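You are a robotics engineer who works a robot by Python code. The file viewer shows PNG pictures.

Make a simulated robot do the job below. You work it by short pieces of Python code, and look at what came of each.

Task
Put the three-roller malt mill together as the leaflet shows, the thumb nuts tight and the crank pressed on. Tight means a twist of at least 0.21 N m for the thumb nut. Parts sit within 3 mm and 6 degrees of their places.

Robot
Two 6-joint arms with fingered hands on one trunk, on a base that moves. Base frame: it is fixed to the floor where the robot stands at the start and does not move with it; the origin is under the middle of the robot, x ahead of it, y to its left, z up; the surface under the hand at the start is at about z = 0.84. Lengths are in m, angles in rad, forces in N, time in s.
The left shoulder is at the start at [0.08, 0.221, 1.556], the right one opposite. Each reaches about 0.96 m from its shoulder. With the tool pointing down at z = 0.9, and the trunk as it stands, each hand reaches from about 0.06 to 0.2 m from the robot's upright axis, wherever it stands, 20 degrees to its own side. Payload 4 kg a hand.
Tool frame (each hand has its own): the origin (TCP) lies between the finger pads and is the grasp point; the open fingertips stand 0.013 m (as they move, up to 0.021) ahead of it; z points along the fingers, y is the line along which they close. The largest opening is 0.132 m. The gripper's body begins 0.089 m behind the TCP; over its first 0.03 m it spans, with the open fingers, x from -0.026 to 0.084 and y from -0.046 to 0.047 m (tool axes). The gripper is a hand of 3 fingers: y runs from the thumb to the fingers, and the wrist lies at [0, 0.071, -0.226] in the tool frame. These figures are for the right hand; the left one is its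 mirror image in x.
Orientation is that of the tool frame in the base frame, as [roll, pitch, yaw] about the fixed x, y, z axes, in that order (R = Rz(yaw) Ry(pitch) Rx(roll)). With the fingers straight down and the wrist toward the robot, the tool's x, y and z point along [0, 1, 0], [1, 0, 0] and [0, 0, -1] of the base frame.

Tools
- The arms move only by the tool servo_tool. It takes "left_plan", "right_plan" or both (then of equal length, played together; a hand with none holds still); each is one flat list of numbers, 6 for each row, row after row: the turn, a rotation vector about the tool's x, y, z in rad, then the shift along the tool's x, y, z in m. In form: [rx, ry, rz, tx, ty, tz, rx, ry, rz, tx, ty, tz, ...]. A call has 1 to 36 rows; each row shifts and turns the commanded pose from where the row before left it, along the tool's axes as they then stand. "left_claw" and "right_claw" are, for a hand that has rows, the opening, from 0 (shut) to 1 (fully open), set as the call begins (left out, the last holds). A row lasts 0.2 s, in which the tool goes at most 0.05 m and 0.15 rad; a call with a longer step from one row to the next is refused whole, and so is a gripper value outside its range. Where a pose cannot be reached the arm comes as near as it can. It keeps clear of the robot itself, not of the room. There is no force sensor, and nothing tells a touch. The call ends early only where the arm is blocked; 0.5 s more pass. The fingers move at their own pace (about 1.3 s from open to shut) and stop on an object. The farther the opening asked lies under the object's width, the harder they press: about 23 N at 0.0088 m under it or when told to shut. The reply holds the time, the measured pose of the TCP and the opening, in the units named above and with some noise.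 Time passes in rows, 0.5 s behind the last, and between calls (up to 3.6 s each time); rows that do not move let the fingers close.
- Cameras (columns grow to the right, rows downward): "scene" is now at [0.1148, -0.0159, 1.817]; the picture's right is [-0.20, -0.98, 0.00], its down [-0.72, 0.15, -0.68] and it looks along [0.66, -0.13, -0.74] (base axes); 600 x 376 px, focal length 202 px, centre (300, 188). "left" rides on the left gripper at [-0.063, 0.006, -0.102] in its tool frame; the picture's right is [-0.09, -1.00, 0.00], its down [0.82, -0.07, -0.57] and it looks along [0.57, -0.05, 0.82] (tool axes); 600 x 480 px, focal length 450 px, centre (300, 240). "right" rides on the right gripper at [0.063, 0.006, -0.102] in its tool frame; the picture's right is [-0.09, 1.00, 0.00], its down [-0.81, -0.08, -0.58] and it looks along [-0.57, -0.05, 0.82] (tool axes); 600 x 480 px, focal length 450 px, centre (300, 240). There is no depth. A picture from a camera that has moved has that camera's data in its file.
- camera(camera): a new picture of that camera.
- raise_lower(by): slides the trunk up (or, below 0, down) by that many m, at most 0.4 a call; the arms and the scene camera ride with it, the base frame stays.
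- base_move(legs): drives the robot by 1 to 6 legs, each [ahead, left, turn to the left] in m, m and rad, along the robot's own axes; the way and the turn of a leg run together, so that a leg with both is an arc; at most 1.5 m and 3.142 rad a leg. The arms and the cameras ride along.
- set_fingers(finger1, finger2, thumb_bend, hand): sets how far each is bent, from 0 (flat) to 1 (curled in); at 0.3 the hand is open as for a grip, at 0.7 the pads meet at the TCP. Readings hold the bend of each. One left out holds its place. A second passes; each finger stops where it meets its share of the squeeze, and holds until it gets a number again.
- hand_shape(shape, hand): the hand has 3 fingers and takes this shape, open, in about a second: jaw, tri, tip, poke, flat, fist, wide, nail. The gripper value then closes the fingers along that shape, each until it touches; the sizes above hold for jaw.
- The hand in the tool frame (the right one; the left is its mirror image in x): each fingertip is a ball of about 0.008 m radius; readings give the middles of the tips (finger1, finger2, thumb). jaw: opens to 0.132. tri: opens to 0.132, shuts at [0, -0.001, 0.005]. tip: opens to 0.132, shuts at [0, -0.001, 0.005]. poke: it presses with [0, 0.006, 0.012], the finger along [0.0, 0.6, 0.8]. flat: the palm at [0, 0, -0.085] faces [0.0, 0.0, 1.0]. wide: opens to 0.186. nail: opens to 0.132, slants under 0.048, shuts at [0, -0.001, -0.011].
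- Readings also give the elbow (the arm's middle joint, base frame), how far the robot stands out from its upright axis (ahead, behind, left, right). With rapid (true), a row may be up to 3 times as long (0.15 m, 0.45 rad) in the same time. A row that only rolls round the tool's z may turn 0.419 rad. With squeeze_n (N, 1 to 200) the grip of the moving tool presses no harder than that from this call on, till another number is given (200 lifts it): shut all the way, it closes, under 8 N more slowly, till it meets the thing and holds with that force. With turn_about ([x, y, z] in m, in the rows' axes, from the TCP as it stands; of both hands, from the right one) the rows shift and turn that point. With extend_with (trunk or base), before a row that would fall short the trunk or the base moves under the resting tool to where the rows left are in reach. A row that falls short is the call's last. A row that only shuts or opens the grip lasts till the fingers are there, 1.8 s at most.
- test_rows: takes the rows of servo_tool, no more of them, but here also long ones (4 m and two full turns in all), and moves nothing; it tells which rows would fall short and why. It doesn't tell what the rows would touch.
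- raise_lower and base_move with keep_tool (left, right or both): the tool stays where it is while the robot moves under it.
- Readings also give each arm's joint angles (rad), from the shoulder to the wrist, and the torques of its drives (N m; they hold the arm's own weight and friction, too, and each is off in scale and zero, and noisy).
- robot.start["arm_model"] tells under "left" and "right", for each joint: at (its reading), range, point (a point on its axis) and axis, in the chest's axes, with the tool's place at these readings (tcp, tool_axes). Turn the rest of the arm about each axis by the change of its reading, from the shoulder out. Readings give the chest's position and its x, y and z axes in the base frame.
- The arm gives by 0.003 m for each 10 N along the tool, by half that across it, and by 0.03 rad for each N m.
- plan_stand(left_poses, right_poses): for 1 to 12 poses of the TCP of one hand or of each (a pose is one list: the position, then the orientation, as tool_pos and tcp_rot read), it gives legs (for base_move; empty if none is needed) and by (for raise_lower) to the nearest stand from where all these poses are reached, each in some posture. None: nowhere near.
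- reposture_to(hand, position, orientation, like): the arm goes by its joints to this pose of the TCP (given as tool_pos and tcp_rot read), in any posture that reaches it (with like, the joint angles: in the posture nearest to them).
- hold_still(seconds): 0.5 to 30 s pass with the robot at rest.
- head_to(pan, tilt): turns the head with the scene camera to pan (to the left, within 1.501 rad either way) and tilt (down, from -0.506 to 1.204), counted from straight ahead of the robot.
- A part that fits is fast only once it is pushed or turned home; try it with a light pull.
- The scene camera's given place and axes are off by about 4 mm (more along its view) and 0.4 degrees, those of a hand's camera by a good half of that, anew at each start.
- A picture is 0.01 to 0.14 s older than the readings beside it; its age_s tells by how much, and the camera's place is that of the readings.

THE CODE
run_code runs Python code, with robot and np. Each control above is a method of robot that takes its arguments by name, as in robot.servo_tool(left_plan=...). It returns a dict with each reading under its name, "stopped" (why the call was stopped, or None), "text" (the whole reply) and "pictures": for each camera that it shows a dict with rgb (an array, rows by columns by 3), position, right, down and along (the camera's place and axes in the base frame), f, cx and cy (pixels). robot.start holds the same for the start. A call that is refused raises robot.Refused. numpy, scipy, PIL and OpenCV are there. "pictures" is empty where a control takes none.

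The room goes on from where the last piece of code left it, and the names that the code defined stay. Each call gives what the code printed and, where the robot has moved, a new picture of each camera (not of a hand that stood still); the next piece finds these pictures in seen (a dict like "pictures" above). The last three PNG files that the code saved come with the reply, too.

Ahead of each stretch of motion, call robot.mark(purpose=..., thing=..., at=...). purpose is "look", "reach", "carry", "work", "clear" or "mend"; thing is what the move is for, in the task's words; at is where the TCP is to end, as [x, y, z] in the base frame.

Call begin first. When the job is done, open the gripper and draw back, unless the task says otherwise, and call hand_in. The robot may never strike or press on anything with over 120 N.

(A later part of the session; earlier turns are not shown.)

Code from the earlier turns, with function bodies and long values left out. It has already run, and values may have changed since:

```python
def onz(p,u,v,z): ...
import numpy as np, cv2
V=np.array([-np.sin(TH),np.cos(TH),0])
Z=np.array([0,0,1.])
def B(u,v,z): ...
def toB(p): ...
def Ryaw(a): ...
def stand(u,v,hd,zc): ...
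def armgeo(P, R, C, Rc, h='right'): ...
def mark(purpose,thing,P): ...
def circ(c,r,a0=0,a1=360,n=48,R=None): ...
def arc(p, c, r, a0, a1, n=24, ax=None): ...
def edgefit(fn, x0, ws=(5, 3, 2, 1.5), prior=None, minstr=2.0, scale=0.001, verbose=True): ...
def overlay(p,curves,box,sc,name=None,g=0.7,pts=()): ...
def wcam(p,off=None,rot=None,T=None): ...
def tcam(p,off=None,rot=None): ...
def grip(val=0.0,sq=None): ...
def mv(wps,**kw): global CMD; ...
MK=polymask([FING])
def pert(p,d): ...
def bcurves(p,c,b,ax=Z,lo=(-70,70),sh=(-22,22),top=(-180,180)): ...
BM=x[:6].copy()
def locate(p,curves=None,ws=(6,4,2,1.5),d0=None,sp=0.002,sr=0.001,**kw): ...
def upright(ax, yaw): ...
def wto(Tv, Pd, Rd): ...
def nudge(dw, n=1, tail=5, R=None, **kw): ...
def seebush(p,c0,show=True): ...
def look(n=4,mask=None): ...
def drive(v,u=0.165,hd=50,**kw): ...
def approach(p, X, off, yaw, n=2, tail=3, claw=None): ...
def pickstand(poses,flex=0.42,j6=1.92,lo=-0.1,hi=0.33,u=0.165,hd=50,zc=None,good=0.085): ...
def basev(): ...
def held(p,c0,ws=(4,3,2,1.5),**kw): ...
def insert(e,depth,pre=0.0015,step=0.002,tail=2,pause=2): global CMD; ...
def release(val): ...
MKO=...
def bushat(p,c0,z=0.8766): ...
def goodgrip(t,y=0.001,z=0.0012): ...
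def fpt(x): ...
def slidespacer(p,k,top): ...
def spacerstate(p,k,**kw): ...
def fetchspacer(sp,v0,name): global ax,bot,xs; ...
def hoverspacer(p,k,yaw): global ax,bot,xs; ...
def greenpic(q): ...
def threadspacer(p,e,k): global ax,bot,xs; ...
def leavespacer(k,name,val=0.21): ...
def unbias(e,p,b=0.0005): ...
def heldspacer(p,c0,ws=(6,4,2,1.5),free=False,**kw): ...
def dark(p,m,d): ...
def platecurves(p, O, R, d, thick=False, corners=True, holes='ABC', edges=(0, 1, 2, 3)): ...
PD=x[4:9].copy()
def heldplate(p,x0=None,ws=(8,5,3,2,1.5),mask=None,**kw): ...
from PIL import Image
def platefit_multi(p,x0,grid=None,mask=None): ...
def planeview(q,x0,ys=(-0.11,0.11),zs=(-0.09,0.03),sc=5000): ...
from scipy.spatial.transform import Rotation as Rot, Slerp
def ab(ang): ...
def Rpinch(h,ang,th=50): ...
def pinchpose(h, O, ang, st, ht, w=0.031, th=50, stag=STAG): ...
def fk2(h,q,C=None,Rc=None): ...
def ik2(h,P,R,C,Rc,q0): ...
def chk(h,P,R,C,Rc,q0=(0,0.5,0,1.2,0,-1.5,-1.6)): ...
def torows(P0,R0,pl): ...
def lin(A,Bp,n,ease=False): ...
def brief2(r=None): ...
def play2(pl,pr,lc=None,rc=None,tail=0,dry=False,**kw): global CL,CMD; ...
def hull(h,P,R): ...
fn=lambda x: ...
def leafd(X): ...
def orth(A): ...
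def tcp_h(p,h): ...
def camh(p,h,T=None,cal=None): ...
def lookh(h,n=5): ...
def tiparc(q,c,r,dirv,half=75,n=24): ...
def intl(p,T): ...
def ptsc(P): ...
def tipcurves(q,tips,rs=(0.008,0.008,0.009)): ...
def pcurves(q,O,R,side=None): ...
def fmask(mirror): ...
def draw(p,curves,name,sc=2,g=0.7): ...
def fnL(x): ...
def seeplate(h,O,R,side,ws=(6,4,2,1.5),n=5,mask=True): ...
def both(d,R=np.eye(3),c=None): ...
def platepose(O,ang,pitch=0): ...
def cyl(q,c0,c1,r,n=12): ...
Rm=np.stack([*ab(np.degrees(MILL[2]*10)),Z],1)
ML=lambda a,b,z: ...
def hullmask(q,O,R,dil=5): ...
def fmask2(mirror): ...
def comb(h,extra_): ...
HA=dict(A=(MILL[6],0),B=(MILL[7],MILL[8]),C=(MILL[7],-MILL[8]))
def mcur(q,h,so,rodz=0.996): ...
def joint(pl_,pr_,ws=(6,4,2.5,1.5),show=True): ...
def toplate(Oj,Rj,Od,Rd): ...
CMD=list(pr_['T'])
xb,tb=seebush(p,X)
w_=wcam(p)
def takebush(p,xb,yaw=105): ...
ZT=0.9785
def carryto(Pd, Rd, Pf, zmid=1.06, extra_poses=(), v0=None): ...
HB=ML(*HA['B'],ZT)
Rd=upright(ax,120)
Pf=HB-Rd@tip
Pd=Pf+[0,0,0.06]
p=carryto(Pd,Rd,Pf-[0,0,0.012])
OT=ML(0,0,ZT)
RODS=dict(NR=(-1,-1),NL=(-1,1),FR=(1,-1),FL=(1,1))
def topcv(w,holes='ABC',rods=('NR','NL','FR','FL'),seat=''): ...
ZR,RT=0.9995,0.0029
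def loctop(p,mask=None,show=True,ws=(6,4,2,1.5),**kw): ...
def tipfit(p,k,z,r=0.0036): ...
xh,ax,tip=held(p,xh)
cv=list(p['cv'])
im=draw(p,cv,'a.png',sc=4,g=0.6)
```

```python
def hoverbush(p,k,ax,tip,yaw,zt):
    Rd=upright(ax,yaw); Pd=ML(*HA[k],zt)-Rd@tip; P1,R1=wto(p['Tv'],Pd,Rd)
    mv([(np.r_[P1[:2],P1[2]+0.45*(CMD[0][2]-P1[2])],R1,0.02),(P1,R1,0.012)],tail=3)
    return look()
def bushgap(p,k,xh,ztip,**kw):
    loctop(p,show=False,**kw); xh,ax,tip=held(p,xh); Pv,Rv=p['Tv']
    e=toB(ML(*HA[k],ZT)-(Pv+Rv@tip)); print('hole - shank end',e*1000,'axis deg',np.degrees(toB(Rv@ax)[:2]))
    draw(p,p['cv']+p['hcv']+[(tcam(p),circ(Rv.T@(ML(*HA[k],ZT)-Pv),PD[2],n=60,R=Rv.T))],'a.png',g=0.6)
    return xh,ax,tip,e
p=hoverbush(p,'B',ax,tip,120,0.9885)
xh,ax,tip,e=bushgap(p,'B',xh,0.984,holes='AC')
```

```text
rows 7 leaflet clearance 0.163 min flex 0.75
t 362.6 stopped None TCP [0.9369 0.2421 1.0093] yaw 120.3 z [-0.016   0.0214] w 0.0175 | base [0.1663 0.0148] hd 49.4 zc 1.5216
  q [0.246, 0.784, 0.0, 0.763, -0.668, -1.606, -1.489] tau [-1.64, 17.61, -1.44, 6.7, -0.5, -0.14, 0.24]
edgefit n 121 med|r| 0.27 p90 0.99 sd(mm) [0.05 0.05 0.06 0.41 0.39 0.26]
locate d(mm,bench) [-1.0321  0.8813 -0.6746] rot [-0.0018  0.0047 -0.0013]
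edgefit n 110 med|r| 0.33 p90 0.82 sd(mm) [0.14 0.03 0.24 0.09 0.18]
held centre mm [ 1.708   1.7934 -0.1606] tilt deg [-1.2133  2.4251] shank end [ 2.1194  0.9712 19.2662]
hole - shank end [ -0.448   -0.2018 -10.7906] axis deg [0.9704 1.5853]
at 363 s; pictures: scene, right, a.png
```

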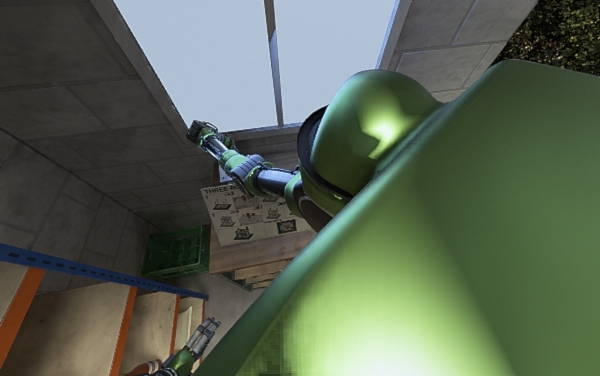

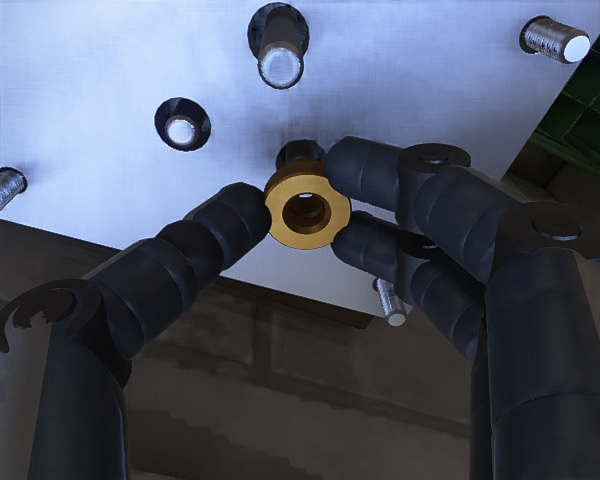

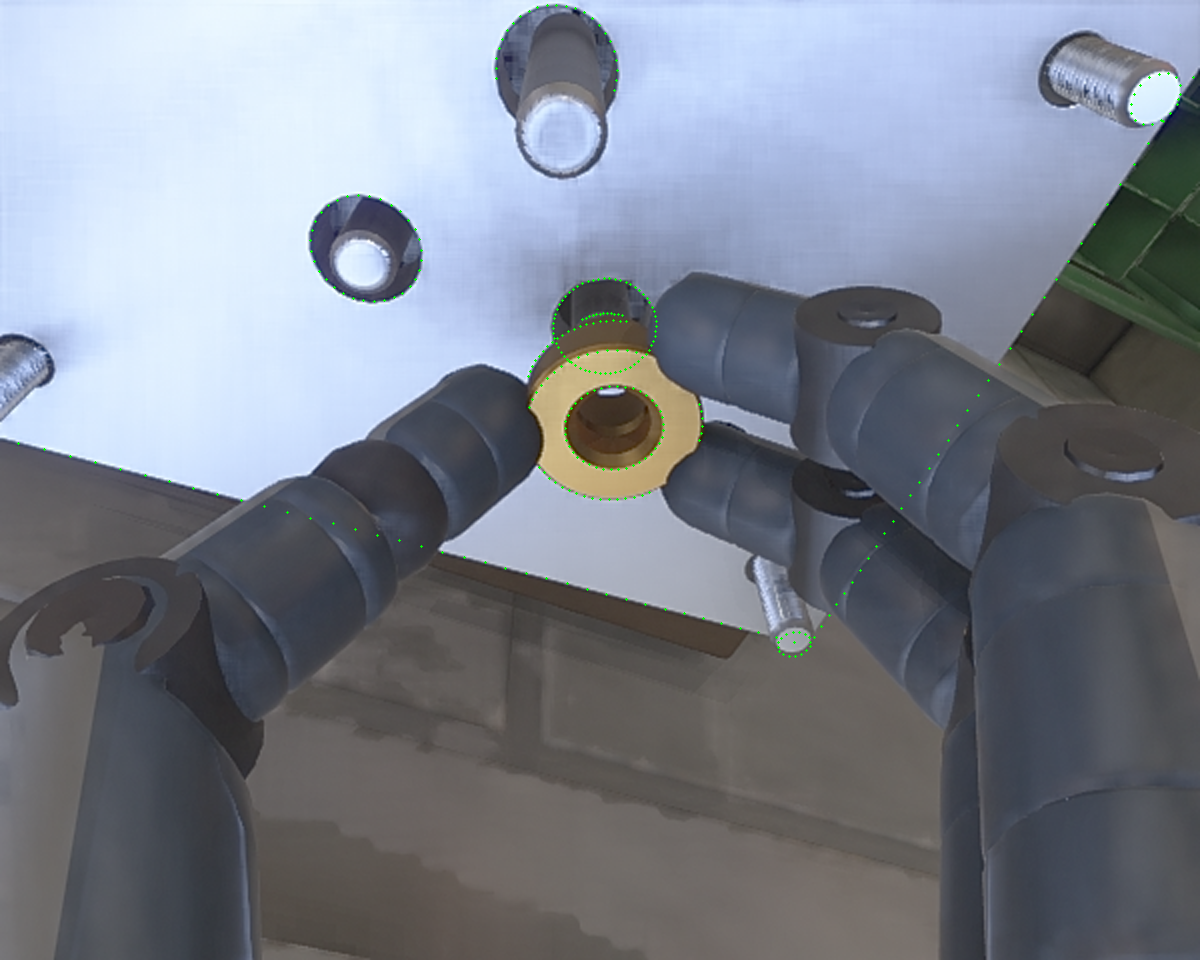

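```python
ZR,RT=0.9987,0.003
tip=np.array([1.05,1.21,20.33])/1000
loctop(p,show=False,holes='AC'); Pv,Rv=p['Tv']; e=toB(ML(*HA['B'],ZT)-(Pv+Rv@tip)); print(e*1000)
e[:2]+=np.array([0.2,-0.2])/1000
mark('work','bush',CMD[0]+B(e[0],e[1],e[2]-0.0053))
r=insert(e,tip[2]-0.015,pre=0.007)
p=look(); xh2,ax2,tip2=held(p,xh); loctop(p,holes='AC'); Pv,Rv=p['Tv']; print('flange top above plate mm',((Pv+Rv@xh2[:3])[2]-ZT)*1000, toB(Pv+Rv@xh2[:3]-ML(*HA['B'],ZT))*1000)
```

```text
edgefit n 118 med|r| 0.25 p90 0.51 sd(mm) [0.04 0.05 0.06 0.4  0.36 0.22]
locate d(mm,bench) [-1.0178  0.7778 -0.9193] rot [ 0.0015  0.0021 -0.0005]
[-1.2965 -0.9293 -9.4793]
t 365.2 stopped None TCP [0.9334 0.2415 0.9944] yaw 120.3 z [-0.016   0.0214] w 0.0173 | base [0.1664 0.0148] hd 49.4 zc 1.5216
  q [0.244, 0.785, 0.0, 0.719, -0.668, -1.573, -1.459] tau [-2.95, 16.87, -1.43, 6.6, -0.08, -0.6, 0.03]
edgefit n 110 med|r| 0.18 p90 0.46 sd(mm) [0.1  0.03 0.18 0.07 0.16]
held centre mm [0.9979 1.6858 1.0243] tilt deg [2.9937 3.6625] shank end [-0.0148  0.4468 20.4069]
edgefit n 111 med|r| 0.26 p90 0.56 sd(mm) [0.04 0.04 0.06 0.45 0.34 0.27]
locate d(mm,bench) [-0.5049  0.1746 -0.8828] rot [0.0032 0.0014 0.0003]
flange top above plate mm 13.870098996678681 [-0.6199  0.5293 13.8701]
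at 365 s; pictures: scene, right, a.png
```

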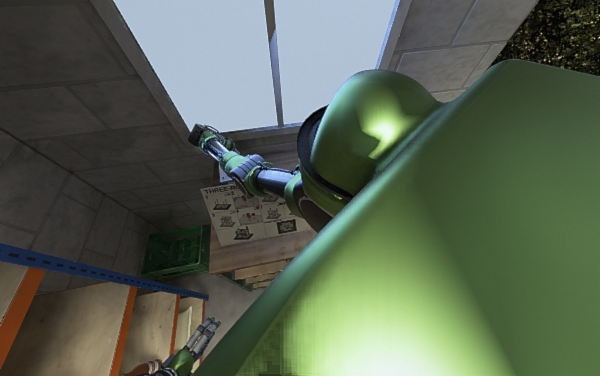

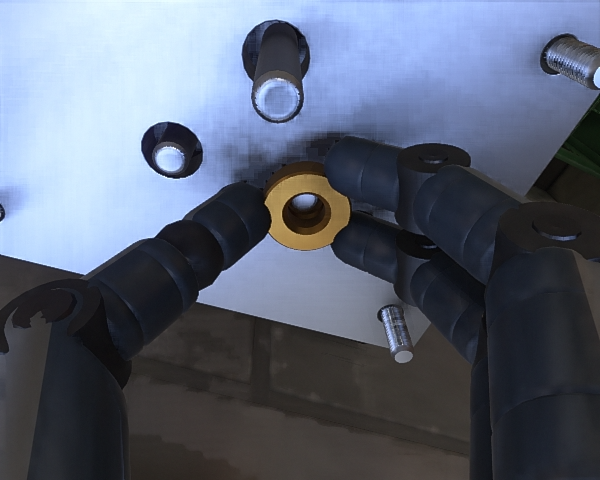

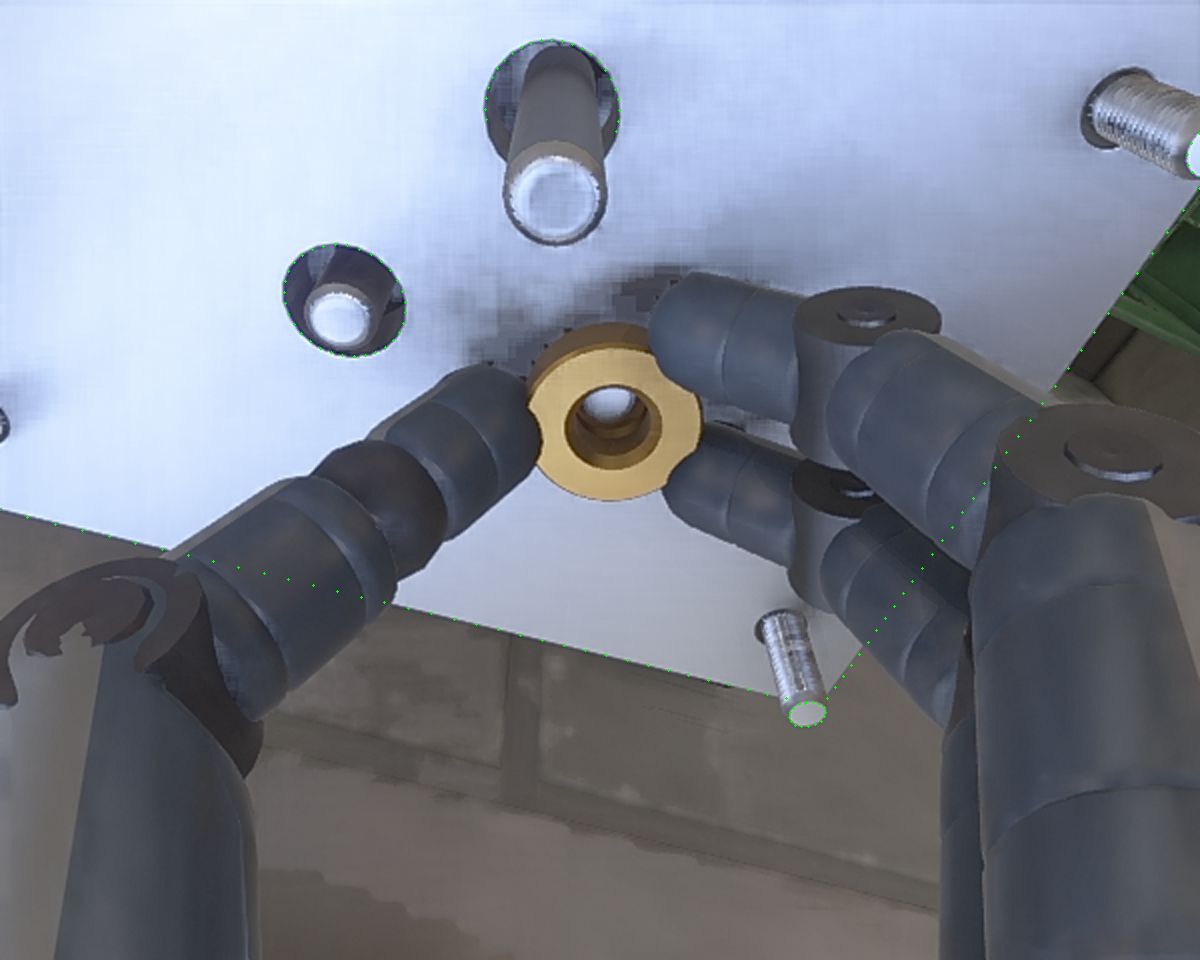

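```python
def seatcheck(p,k,**kw):
    loctop(p,mask=MKO,show=False,**kw); w=pert(p,p['d']); w.pop('mask',None); c=ML(*HA[k],ZT+0.008); best=None
    fn=lambda x:bcurves(w,x,BM,Z,sh=None)
    x=edgefit(fn,c,ws=(10,6,4,2,1.5)); print('bush',k,'vs hole, bench mm',toB(x-ML(*HA[k],ZT))*1000)
    x2=edgefit(lambda z:fn(np.r_[c[:2],z[0]]),x[2:],ws=(4,2,1.5)); print('  height if centred mm',(x2[0]-ZT)*1000)
    draw(p,p['cv']+fn(x),'a.png',g=0.6); return x
mark('clear','bush',CMD[0])
release(0.235)
p=look(); x=seatcheck(p,'B',holes='AC')
```

```text
t 366.5 stopped None TCP [0.933  0.2415 0.994 ] yaw 120.3 z [-0.016   0.0214] w 0.0313 | base [0.1662 0.0149] hd 49.4 zc 1.5216
  q [0.244, 0.784, 0.0, 0.717, -0.667, -1.571, -1.459] tau [-1.77, 17.52, -1.13, 6.83, -0.41, -0.27, 0.2]
edgefit n 109 med|r| 0.21 p90 0.59 sd(mm) [0.04 0.04 0.06 0.43 0.33 0.26]
locate d(mm,bench) [-0.5213  0.2306 -0.8392] rot [0.0023 0.002  0.0011]
edgefit n 102 med|r| 0.12 p90 0.51 sd(mm) [0.1  0.04 0.2 ]
bush B vs hole, bench mm [-0.1112  0.2416  8.4338]
edgefit n 102 med|r| 0.51 p90 0.87 sd(mm) [0.06]
  height if centred mm 8.446002314307922
at 367 s; pictures: scene, right, a.png
```

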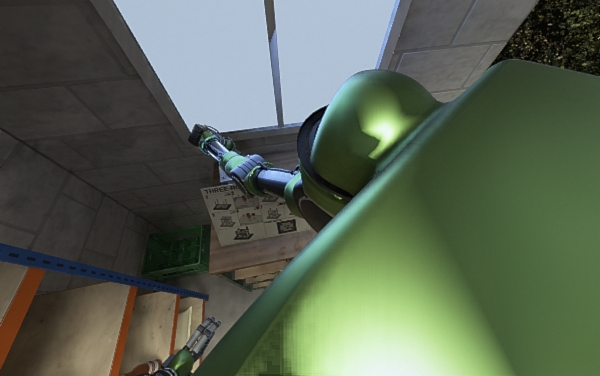

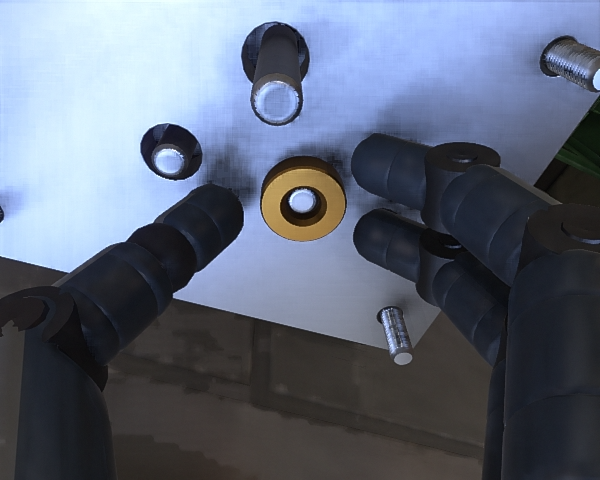

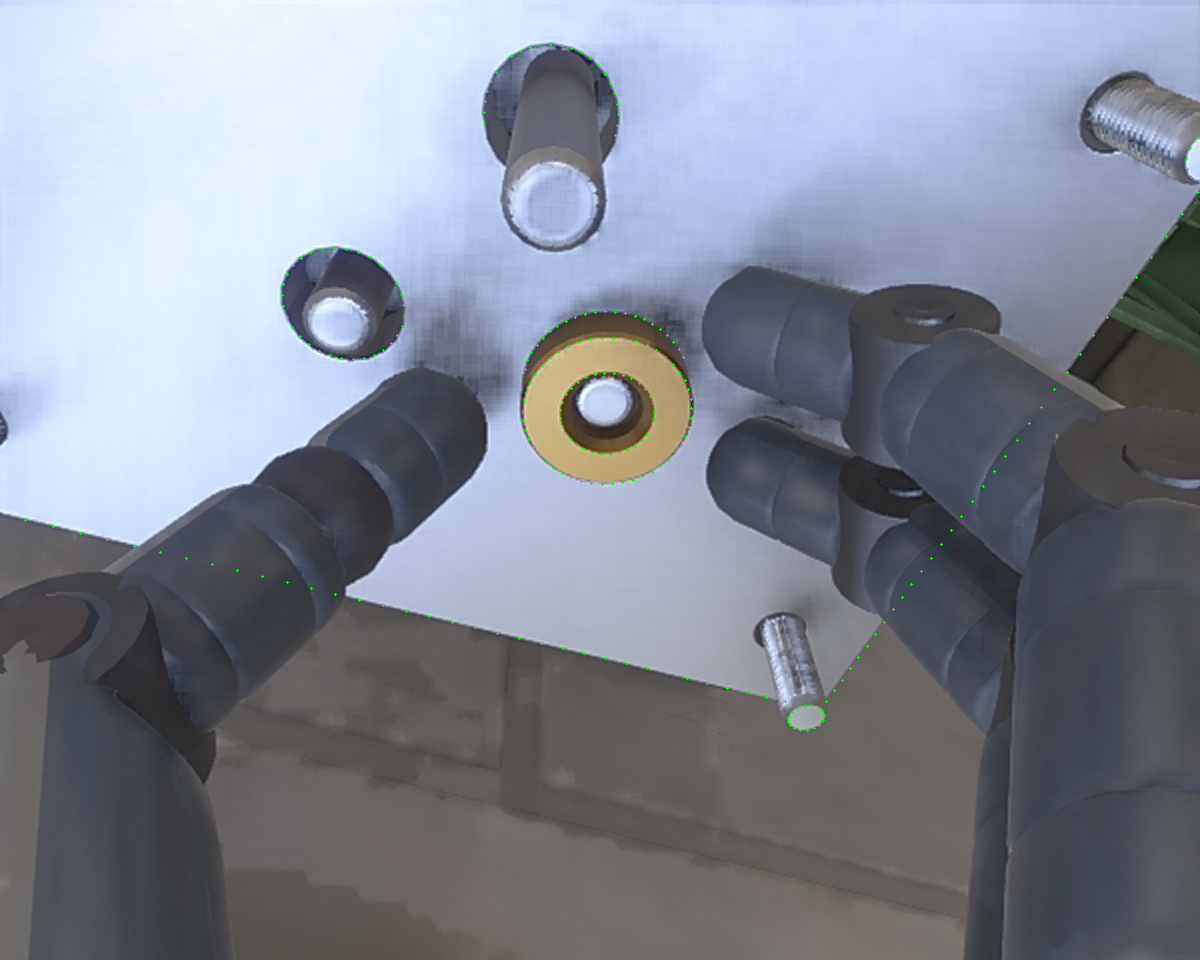

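```python
from scipy.interpolate import PchipInterpolator
def flow(via,Rd,ds=0.036,claw=None,tail=0,rot=(0,1),**kw):
    via=np.array(via,float); s=np.r_[0,np.cumsum(np.linalg.norm(np.diff(via,axis=0),axis=1))]
    cs=PchipInterpolator(s/s[-1],via); ang=np.linalg.norm(Rot.from_matrix(Rd@CMD[1].T).as_rotvec())
    n=max(int(np.ceil(s[-1]/ds))+1,int(np.ceil(ang/0.11/(rot[1]-rot[0])))); t=np.arange(1,n+1)/n; t=0.65*t+0.35*(0.5-0.5*np.cos(np.pi*t))
    sl=Slerp([0,1],Rot.from_matrix([CMD[1],Rd])); wp=[(B(*cs(k)),sl(np.clip((k-rot[0])/(rot[1]-rot[0]),0,1)).as_matrix(),0.05) for k in t]
    r=mv(wp,claw=claw,tail=tail,**kw); assert r is not None and r['stopped'] is None; return r
def fetch(X,v0,yaw=105,zh=1.0,claw=None,zup=1.055):
    b0=toB(CMD[0]); ba=toB(X)-[0,v0-basev(),0]; ba[2]=zh
    via=[b0,[b0[0],b0[1],zup-0.015],[max(b0[0],0.895),b0[1]-0.08,zup],[0.895,-0.17,zup]]
    if ba[1]>-0.25: via=via[:3]
    flow(via+[ba],Ryaw(yaw),claw=claw,rot=(0.1,1))
    return drive(v0)
X=B(0.9105,-0.548,0.8766); print(armgeo(X,Ryaw(105),*stand(0.165,-0.2,50,1.522)))
mark('reach','bush',X)
p=fetch(X,-0.2)
xb=bushat(p,X)
approach(p,xb,(0,0.001,0.03),105,claw=0.31)
p=look(); xb,tb=seebush(p,xb,show=False)
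```

```text
(np.float64(0.6270820700927384), np.float64(0.3248555135873631), np.float64(0.9290510302678555), np.float64(0.68573282997069))
rows 19 leaflet clearance 0.137 min flex 0.83
t 371.0 stopped None TCP [ 0.9104 -0.3332  1.0013] yaw 104.9 z [-0.0023  0.001 ] w 0.0312 | base [0.1664 0.0122] hd 49.4 zc 1.5224
  q [1.23, 0.457, 0.0, 1.297, -0.56, -1.337, -2.187] tau [-2.07, 14.11, -1.12, 6.8, -0.42, 0.05, 0.23]
t 373.5 stopped None TCP [ 0.9059 -0.5431  0.9998] yaw 104.9 z [-0.0023  0.001 ] w 0.0312 | base [ 0.1624 -0.1971] hd 49.3 zc 1.5221
  q [1.229, 0.456, 0.0, 1.299, -0.56, -1.337, -2.187] tau [-1.51, 14.77, -1.4, 6.73, -0.42, 0.17, 0.24]
edgefit n 102 med|r| 0.24 p90 0.58 sd(mm) [0.04 0.05]
bush [ 0.9128 -0.5469  0.8766]
rows 6 leaflet clearance 0.325 min flex 0.95
t 375.0 stopped None TCP [ 0.9118 -0.5483  0.908 ] yaw 104.9 z [-0.0014  0.0013] w 0.0413 | base [ 0.1599 -0.1985] hd 49.3 zc 1.5225
  q [1.234, 0.51, 0.0, 0.942, -0.623, -1.082, -2.011] tau [-1.9, 14.24, -1.56, 7.11, -0.25, -0.09, 0.23]
edgefit n 102 med|r| 0.22 p90 0.60 sd(mm) [0.13 0.03 0.28]
bush [ 0.9128 -0.5471  0.878 ] in tool mm [-0.7655  1.2763 30.1729]
at 375 s; pictures: scene, right, left
```

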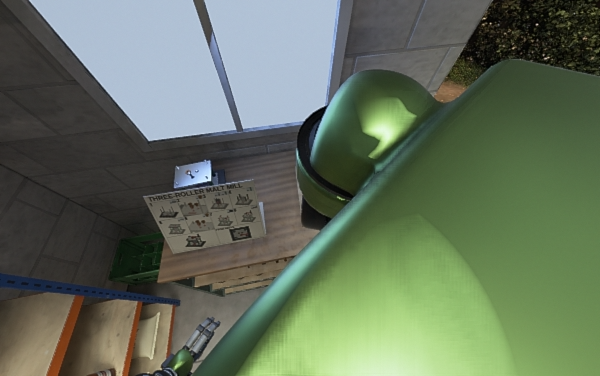

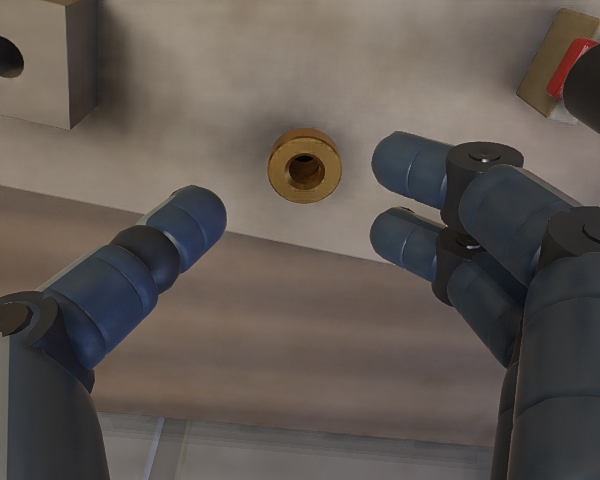

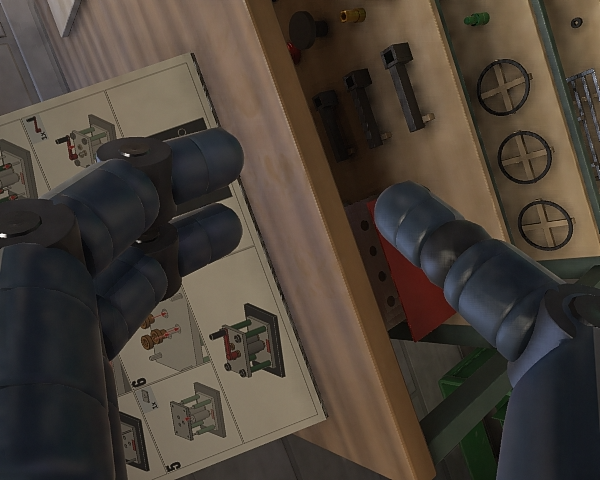

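```python
p,xh,ax,tip=takebush(p,xb)
assert abs(tip[2]-0.020)<0.003 and np.linalg.norm(ax[:2])<0.1
def carryto(Pd,Rd,Pf,zmid=1.06,extra_poses=(),v0=None,zup=0.975,flex=0.45):
    v0=pickstand([(Pd,Rd),(Pf,Rd)]+list(extra_poses),flex=flex) if v0 is None else v0
    b0=toB(CMD[0]); ba=toB(Pd-V*(v0-basev()))
    via=[b0,[b0[0],b0[1]+0.003,zup]]
    if ba[1]>-0.2: via.append([max(0.88,ba[0]-0.03),min(-0.27,ba[1]-0.08),zmid-0.005])
    flow(via+[ba],Rd,rot=(0.15,1))
    return drive(v0)
HC=ML(*HA['C'],ZT); Rd=upright(ax,83); Pf=HC-Rd@tip; Pd=Pf+[0,0,0.055]
mark('carry','bush',Pf-[0,0,0.005])
p=carryto(Pd,Rd,Pf-[0,0,0.012])
loctop(p,holes='AC',seat='B',show=False); xh,ax,tip=held(p,xh); dC,c=tipfit(p,'C',0.984); draw(p,p['cv']+[c]+p['hcv'],'a.png',g=0.6);
```

```text
rows 5 leaflet clearance 0.326 min flex 0.79
t 376.0 stopped None TCP [ 0.9137 -0.5482  0.8793] yaw 105.1 z [0.0027 0.0014] w 0.0413 | base [ 0.1601 -0.1985] hd 49.3 zc 1.5225
  q [1.232, 0.545, 0.0, 0.796, -0.665, -0.99, -1.927] tau [-1.67, 14.58, -1.29, 6.89, -0.36, 0.01, 0.25]
edgefit n 102 med|r| 0.18 p90 0.54 sd(mm) [0.11 0.03 0.19]
bush [ 0.9126 -0.5472  0.8772] in tool mm [0.7666 0.9117 2.1697]
t 377.7 stopped None TCP [ 0.9138 -0.5484  0.8792] yaw 105.0 z [0.0022 0.0033] w 0.017 | base [ 0.1602 -0.1986] hd 49.3 zc 1.5225
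  q [1.232, 0.545, 0.0, 0.796, -0.665, -0.99, -1.927] tau [-1.94, 14.72, -1.03, 7.05, -0.31, 0.0, 0.25]
  tips [[0.0118, 0.0166, 0.0057], [-0.0116, 0.0178, 0.0054], [-0.0006, -0.0151, 0.0041]] [0.65, 0.64, 0.65]
t 378.9 stopped None TCP [ 0.9132 -0.5474  0.8974] yaw 105.0 z [0.0047 0.0019] w 0.0169 | base [ 0.1602 -0.1986] hd 49.3 zc 1.5225
  q [1.232, 0.517, 0.0, 0.899, -0.637, -1.051, -1.981] tau [-1.69, 14.51, -1.3, 7.11, -0.25, -0.05, 0.2]
edgefit n 110 med|r| 0.18 p90 0.42 sd(mm) [0.11 0.03 0.19 0.06 0.15]
held centre mm [0.4853 2.6526 1.8046] tilt deg [-0.5405  3.3228] shank end [ 0.6684  1.5266 21.2197]
stand [0.205 0.903 0.122 1.919]
rows 13 leaflet clearance 0.185 min flex 1.02
t 382.1 stopped None TCP [ 0.9351 -0.2048  1.0565] yaw 83.0 z [0.0175 0.0599] w 0.0172 | base [ 0.1607 -0.1965] hd 49.3 zc 1.522
  q [0.63, 0.569, 0.0, 1.292, -0.667, -2.002, -1.457] tau [-1.73, 15.46, -1.26, 6.87, -0.26, -0.32, 0.23]
t 385.5 stopped None TCP [0.9413 0.1908 1.0568] yaw 82.7 z [0.0167 0.0599] w 0.0166 | base [0.1671 0.202 ] hd 49.0 zc 1.5229
  q [0.632, 0.569, 0.0, 1.29, -0.665, -2.0, -1.457] tau [-2.25, 15.68, -1.39, 6.88, -0.23, -0.18, 0.24]
edgefit n 137 med|r| 0.23 p90 0.69 sd(mm) [0.18 0.16 0.11 0.57 0.78 0.3 ]
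locate d(mm,bench) [ 0.7849 -0.8707  0.0925] rot [0.005  0.0047 0.0024]
edgefit n 110 med|r| 0.08 p90 0.35 sd(mm) [0.1  0.03 0.18 0.06 0.14]
held centre mm [0.1095 2.0825 2.1354] tilt deg [0.9151 0.7701] shank end [-0.2011  1.8211 21.5798]
tip C offset bench mm [0.1245 0.2441] r 3.9628387438029415
at 385 s; pictures: scene, right, left, a.png
```

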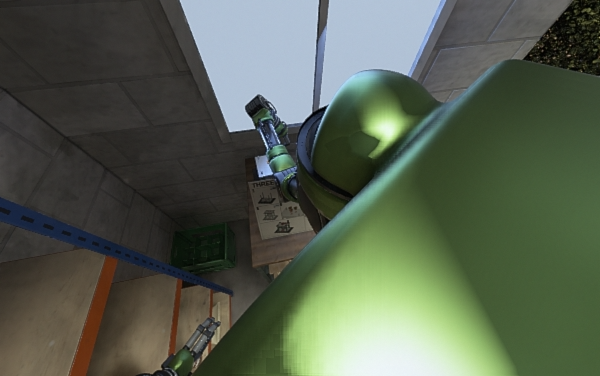

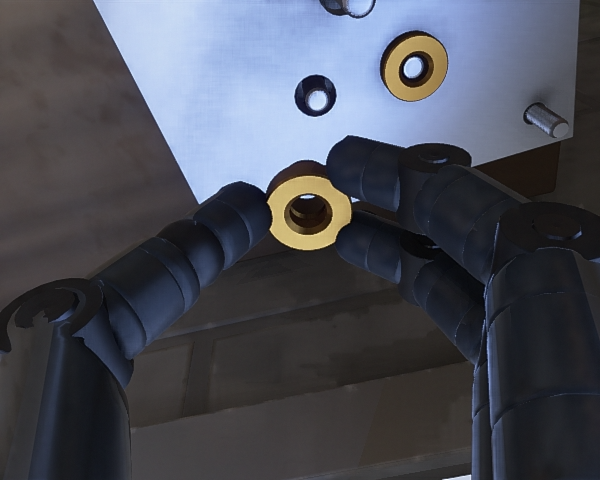

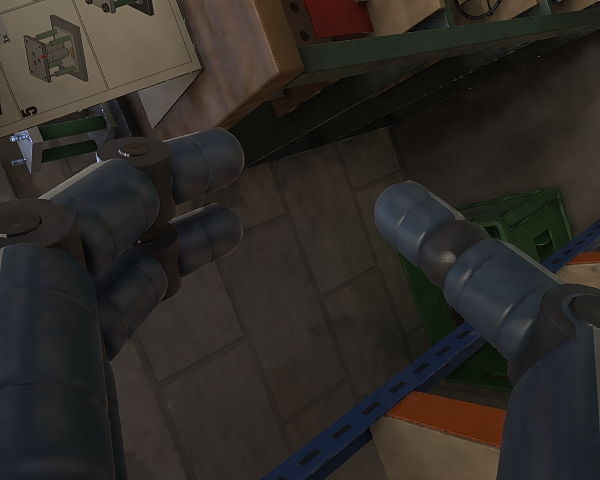

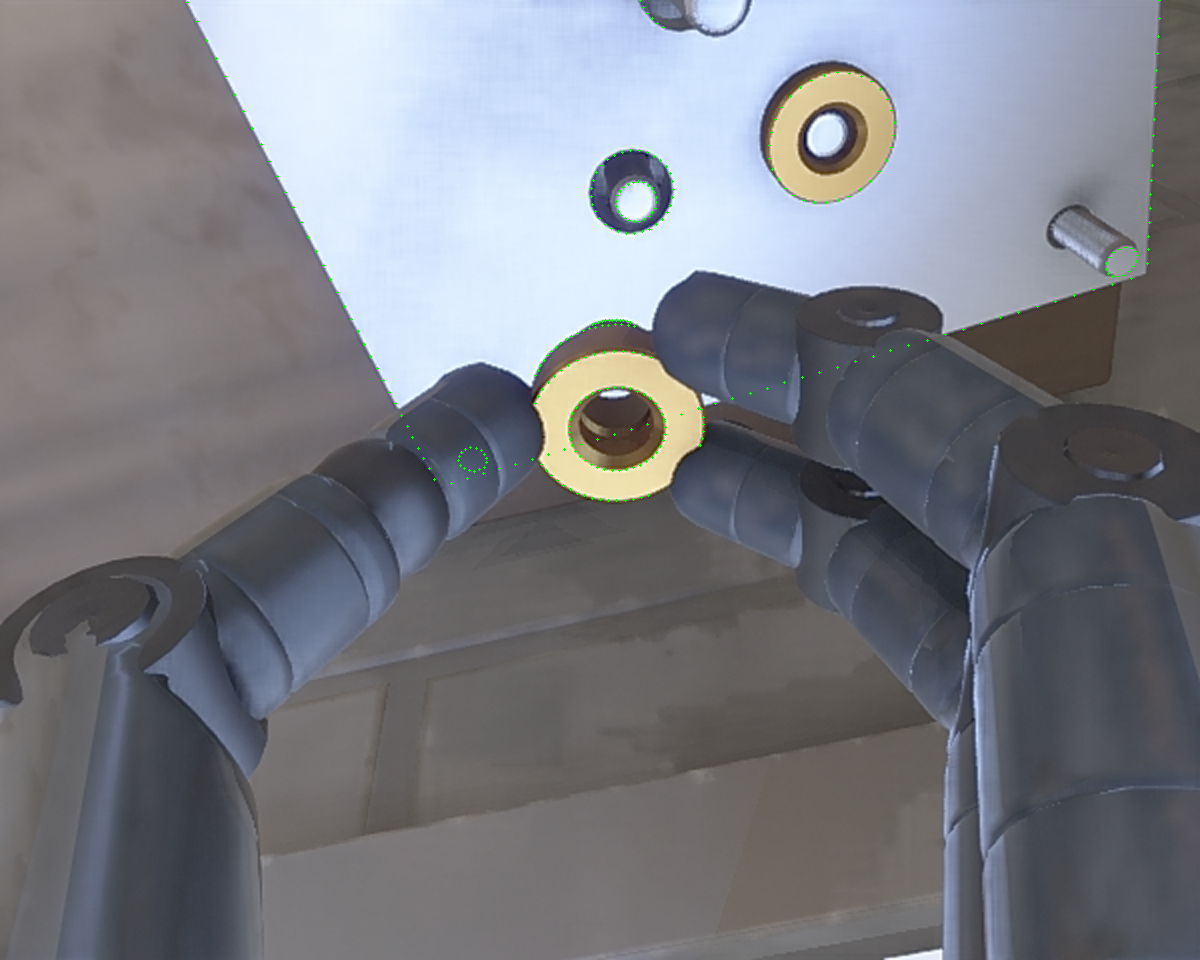

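```python
p=hoverbush(p,'C',ax,tip,83,0.9885)
xh2,ax2,tip2=held(p,xh); loctop(p,show=False,holes='A',seat='B'); Pv,Rv=p['Tv']
use=tip if np.linalg.norm(xh2[:2]-xh[:2])<0.0008 else tip2
e=toB(ML(*HA['C'],ZT)-(Pv+Rv@use)); print('gap',e*1000)
draw(p,p['cv']+p['hcv']+[(tcam(p),circ(Rv.T@(ML(*HA['C'],ZT)-Pv),PD[2],n=60,R=Rv.T))],'b.png',g=0.6)
assert np.abs(e[:2]).max()<0.003
mark('work','bush',CMD[0]+B(e[0],e[1],e[2]-0.0065))
r=insert(e,use[2]-0.015,pre=0.007)
p=look(); xh2,ax2,tip2=held(p,xh); loctop(p,holes='A',seat='B'); Pv,Rv=p['Tv']; print('flange top vs hole', toB(Pv+Rv@xh2[:3]-ML(*HA['C'],ZT))*1000)
```

```text
rows 7 leaflet clearance 0.133 min flex 1.13
t 386.9 stopped None TCP [0.9337 0.2031 1.0109] yaw 82.7 z [-0.0073  0.0136] w 0.0166 | base [0.1688 0.2046] hd 49.0 zc 1.5226
  q [0.592, 0.565, 0.0, 1.148, -0.674, -1.932, -1.356] tau [-1.72, 15.03, -1.38, 7.03, -0.41, -0.37, 0.21]
edgefit n 110 med|r| 0.12 p90 0.45 sd(mm) [0.11 0.03 0.19 0.06 0.16]
held centre mm [0.2564 2.094  1.8023] tilt deg [0.6465 1.3674] shank end [ 0.037   1.63   21.2442]
edgefit n 107 med|r| 0.23 p90 0.54 sd(mm) [0.05 0.06 0.08 0.52 0.36 0.23]
locate d(mm,bench) [ 1.0291 -0.1508 -0.8833] rot [-0.0053 -0.0007 -0.0006]
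gap [ 0.2378 -1.8724 -8.9123]
t 389.4 stopped None TCP [0.9344 0.2012 0.9945] yaw 82.7 z [-0.0073  0.0136] w 0.0165 | base [0.1688 0.2049] hd 49.0 zc 1.5226
  q [0.597, 0.562, 0.0, 1.112, -0.665, -1.897, -1.335] tau [-0.69, 15.1, -1.42, 6.64, -0.53, -0.38, 0.24]
edgefit n 110 med|r| 0.25 p90 0.53 sd(mm) [0.12 0.03 0.2  0.08 0.17]
held centre mm [-0.2885  2.2341  2.5799] tilt deg [2.8637 1.5353] shank end [-1.259   1.7138 21.9973]
edgefit n 104 med|r| 0.23 p90 0.61 sd(mm) [0.03 0.04 0.07 0.51 0.33 0.22]
locate d(mm,bench) [ 0.1104 -1.2681 -0.5351] rot [-0.0039 -0.0008 -0.0012]
flange top vs hole [-0.0127 -0.8289 13.419 ]
at 389 s; pictures: scene, right, b.png, a.png
```

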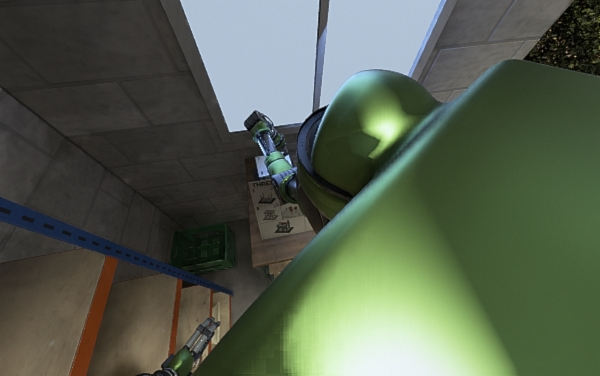

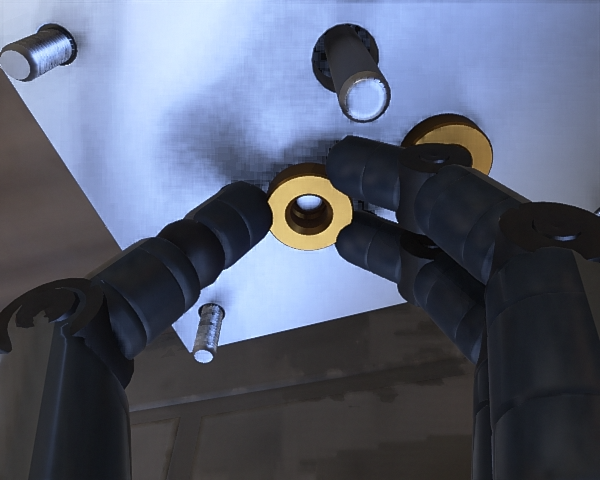

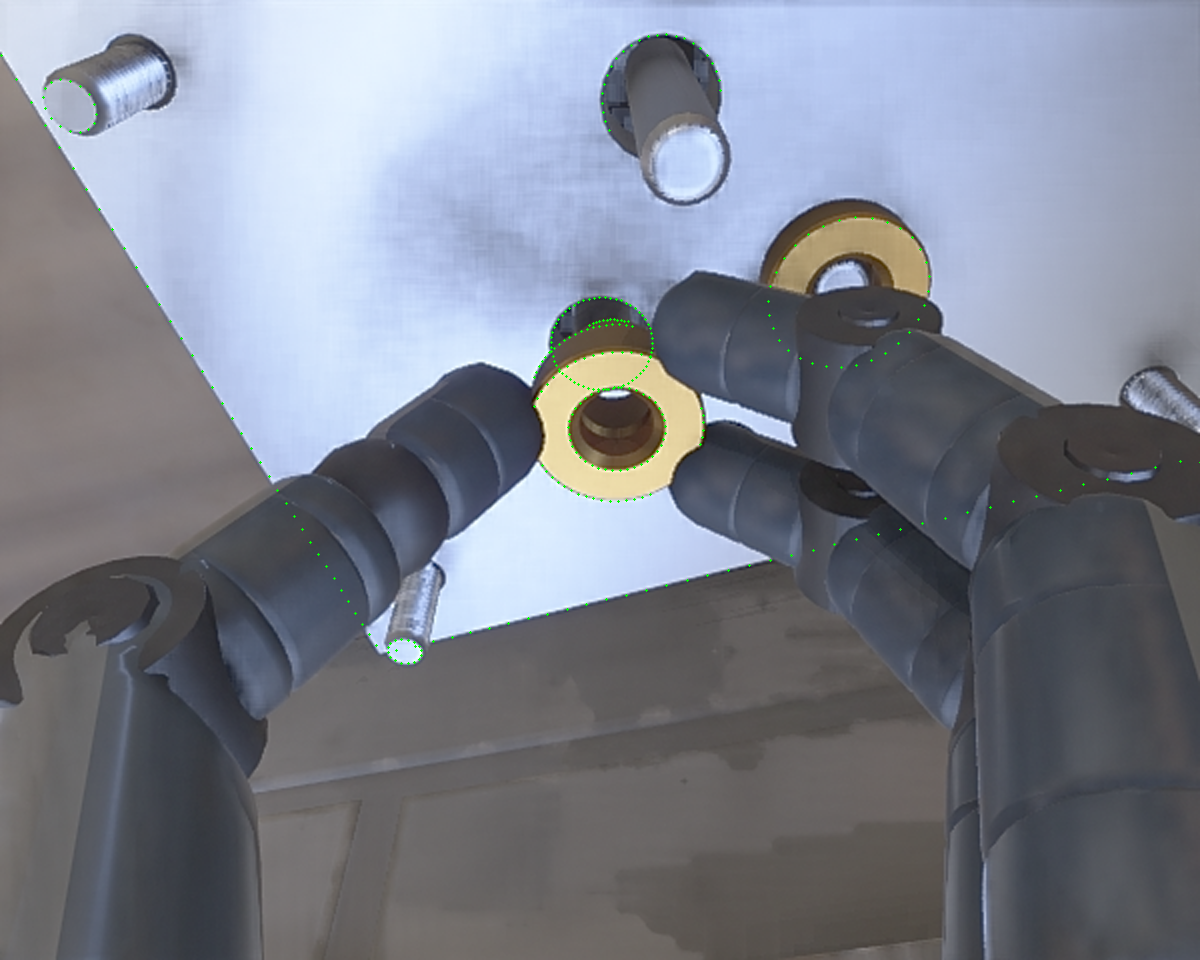

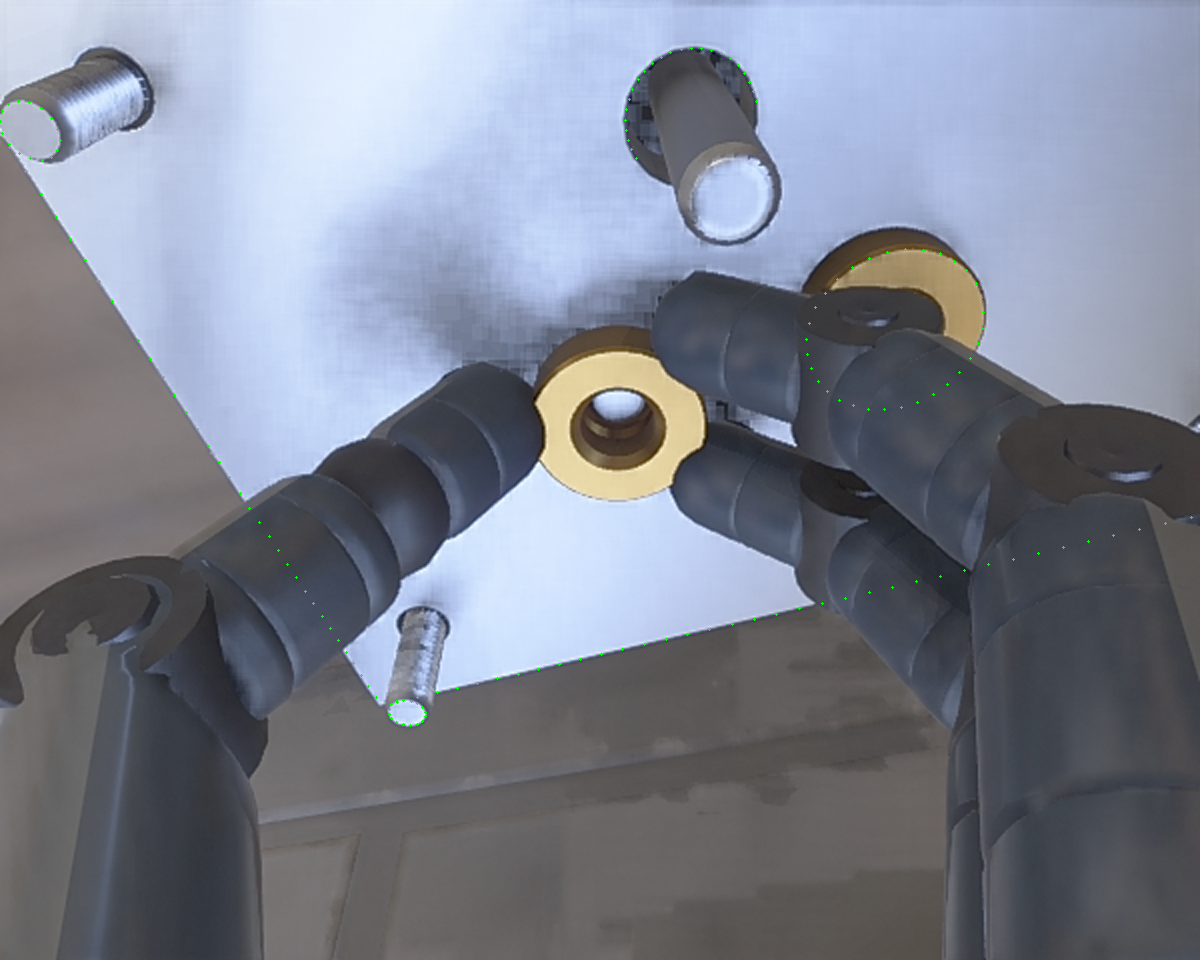

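```python
mark('clear','bush',CMD[0])
release(0.2)
p=look(); x=seatcheck(p,'C',holes='A',seat='B')
```

```text
t 390.7 stopped None TCP [0.9345 0.2007 0.9945] yaw 82.7 z [-0.0076  0.0117] w 0.0256 | base [0.1687 0.2046] hd 49.0 zc 1.5226
  q [0.597, 0.562, 0.0, 1.11, -0.665, -1.897, -1.335] tau [-1.94, 15.24, -1.35, 6.88, -0.38, -0.37, 0.26]
edgefit n 100 med|r| 0.22 p90 0.59 sd(mm) [0.03 0.05 0.08 0.46 0.33 0.22]
locate d(mm,bench) [ 0.0892 -1.2017 -0.3486] rot [-0.0002  0.0003 -0.0008]
edgefit n 102 med|r| 0.21 p90 0.49 sd(mm) [0.1  0.05 0.22]
bush C vs hole, bench mm [ 0.0777 -0.2349  8.471 ]
edgefit n 102 med|r| 0.33 p90 0.84 sd(mm) [0.05]
  height if centred mm 8.644465552479886
at 391 s; pictures: scene, right, a.png
```

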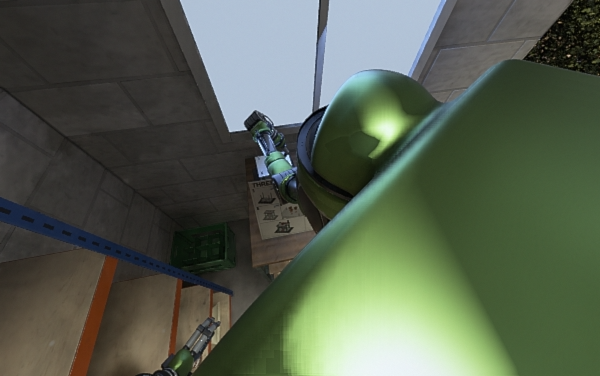

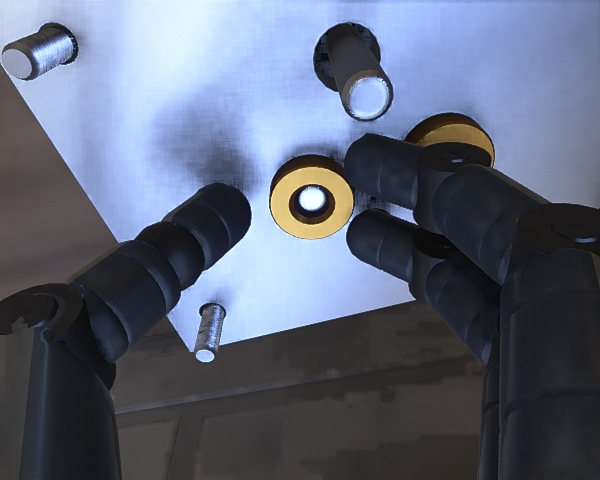

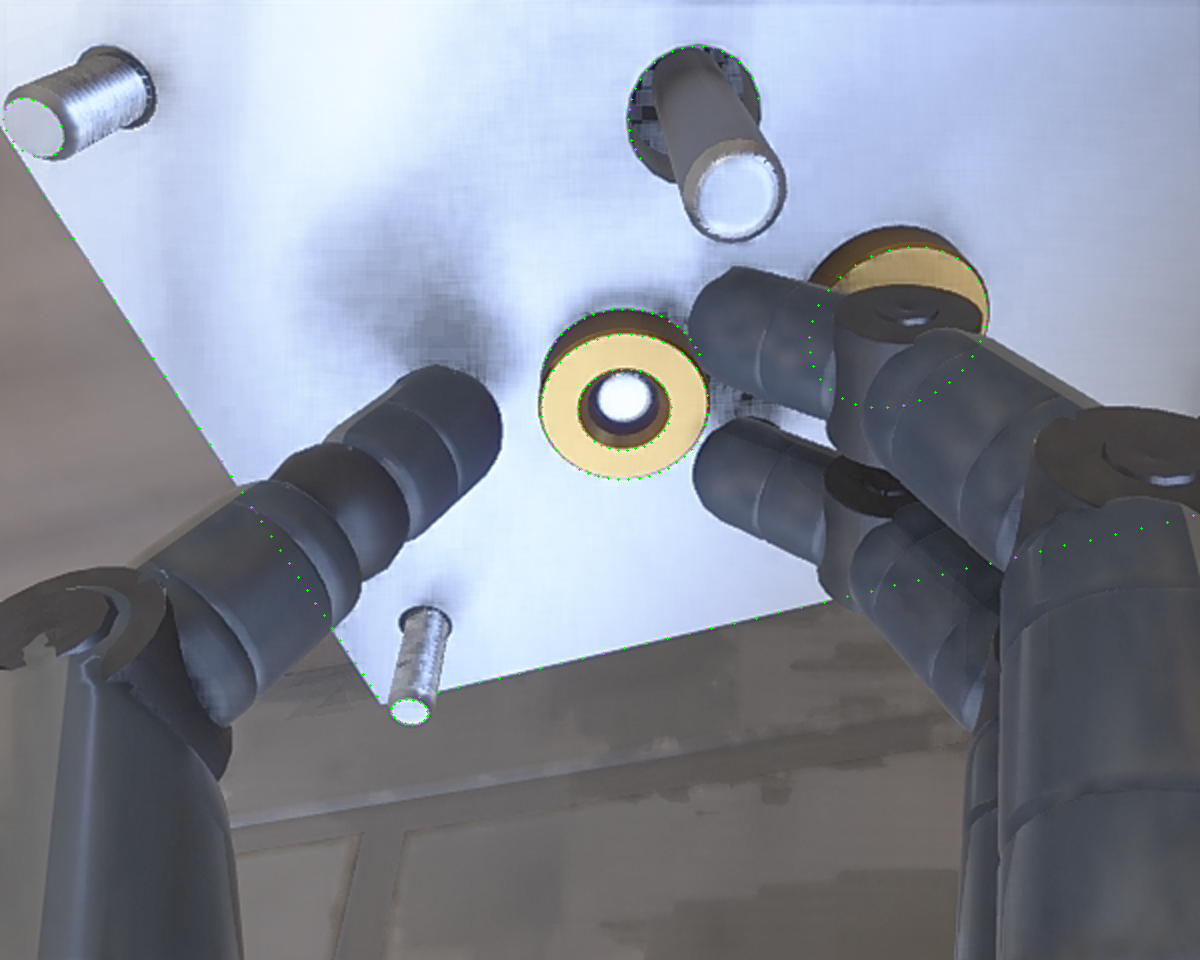

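```python
def fetch(X,v0,yaw=105,zh=1.0,claw=None,zup=1.05,rot=(0.07,0.6)):
    b0=toB(CMD[0]); ba=toB(X)-[0,v0-basev(),0]; ba[2]=zh
    via=[b0,[b0[0],b0[1],zup-0.012],[max(b0[0],0.895),b0[1]-0.08,zup],[0.895,-0.17,zup]]
    if ba[1]>-0.25: via=via[:3]
    flow(via+[ba],Ryaw(yaw),claw=claw,rot=rot)
    return drive(v0)
X=B(0.732,-0.735,0.8766); print(armgeo(X,Ryaw(105),*stand(0.165,-0.2,50,1.522)))
mark('reach','bush',X)
p=fetch(X,-0.2,zh=0.99)
xb=bushat(p,X)
approach(p,xb,(0,0.001,0.03),105,claw=0.31)
p=look(); xb,tb=seebush(p,xb,show=False)
```

```text
(np.float64(0.8678192602818684), np.float64(0.4181562981196322), np.float64(0.7441146184800905), np.float64(0.6541463382298686))
rows 20 leaflet clearance 0.136 min flex 1.18
t 395.6 stopped None TCP [ 0.7318 -0.3306  0.9914] yaw 105.0 z [ 0.0026 -0.002 ] w 0.0256 | base [0.1667 0.201 ] hd 49.0 zc 1.522
  q [1.717, 0.333, 0.0, 1.456, -0.309, -1.155, -2.662] tau [-2.37, 12.23, -1.49, 7.21, -0.27, 0.15, 0.22]
t 399.0 stopped None TCP [ 0.7455 -0.718   0.9921] yaw 106.1 z [ 0.002  -0.0032] w 0.0256 | base [ 0.1695 -0.198 ] hd 50.2 zc 1.5219
  q [1.717, 0.332, 0.0, 1.457, -0.309, -1.157, -2.66] tau [-2.33, 13.0, -1.33, 7.14, -0.21, 0.36, 0.24]
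edgefit n 102 med|r| 0.31 p90 1.08 sd(mm) [0.04 0.05]
bush [ 0.7339 -0.738   0.8766]
rows 6 leaflet clearance 0.407 min flex 1.18
t 400.2 stopped None TCP [ 0.7362 -0.7391  0.9065] yaw 105.3 z [ 0.0019 -0.0032] w 0.0396 | base [ 0.171 -0.199] hd 50.2 zc 1.5233
  q [1.758, 0.37, 0.0, 1.155, -0.346, -0.899, -2.588] tau [-2.15, 12.52, -1.31, 7.48, -0.19, 0.37, 0.28]
edgefit n 102 med|r| 0.21 p90 0.58 sd(mm) [0.12 0.03 0.27]
bush [ 0.7337 -0.7372  0.8783] in tool mm [ 1.2581  2.1443 28.9104]
at 400 s; pictures: scene, right, left
```

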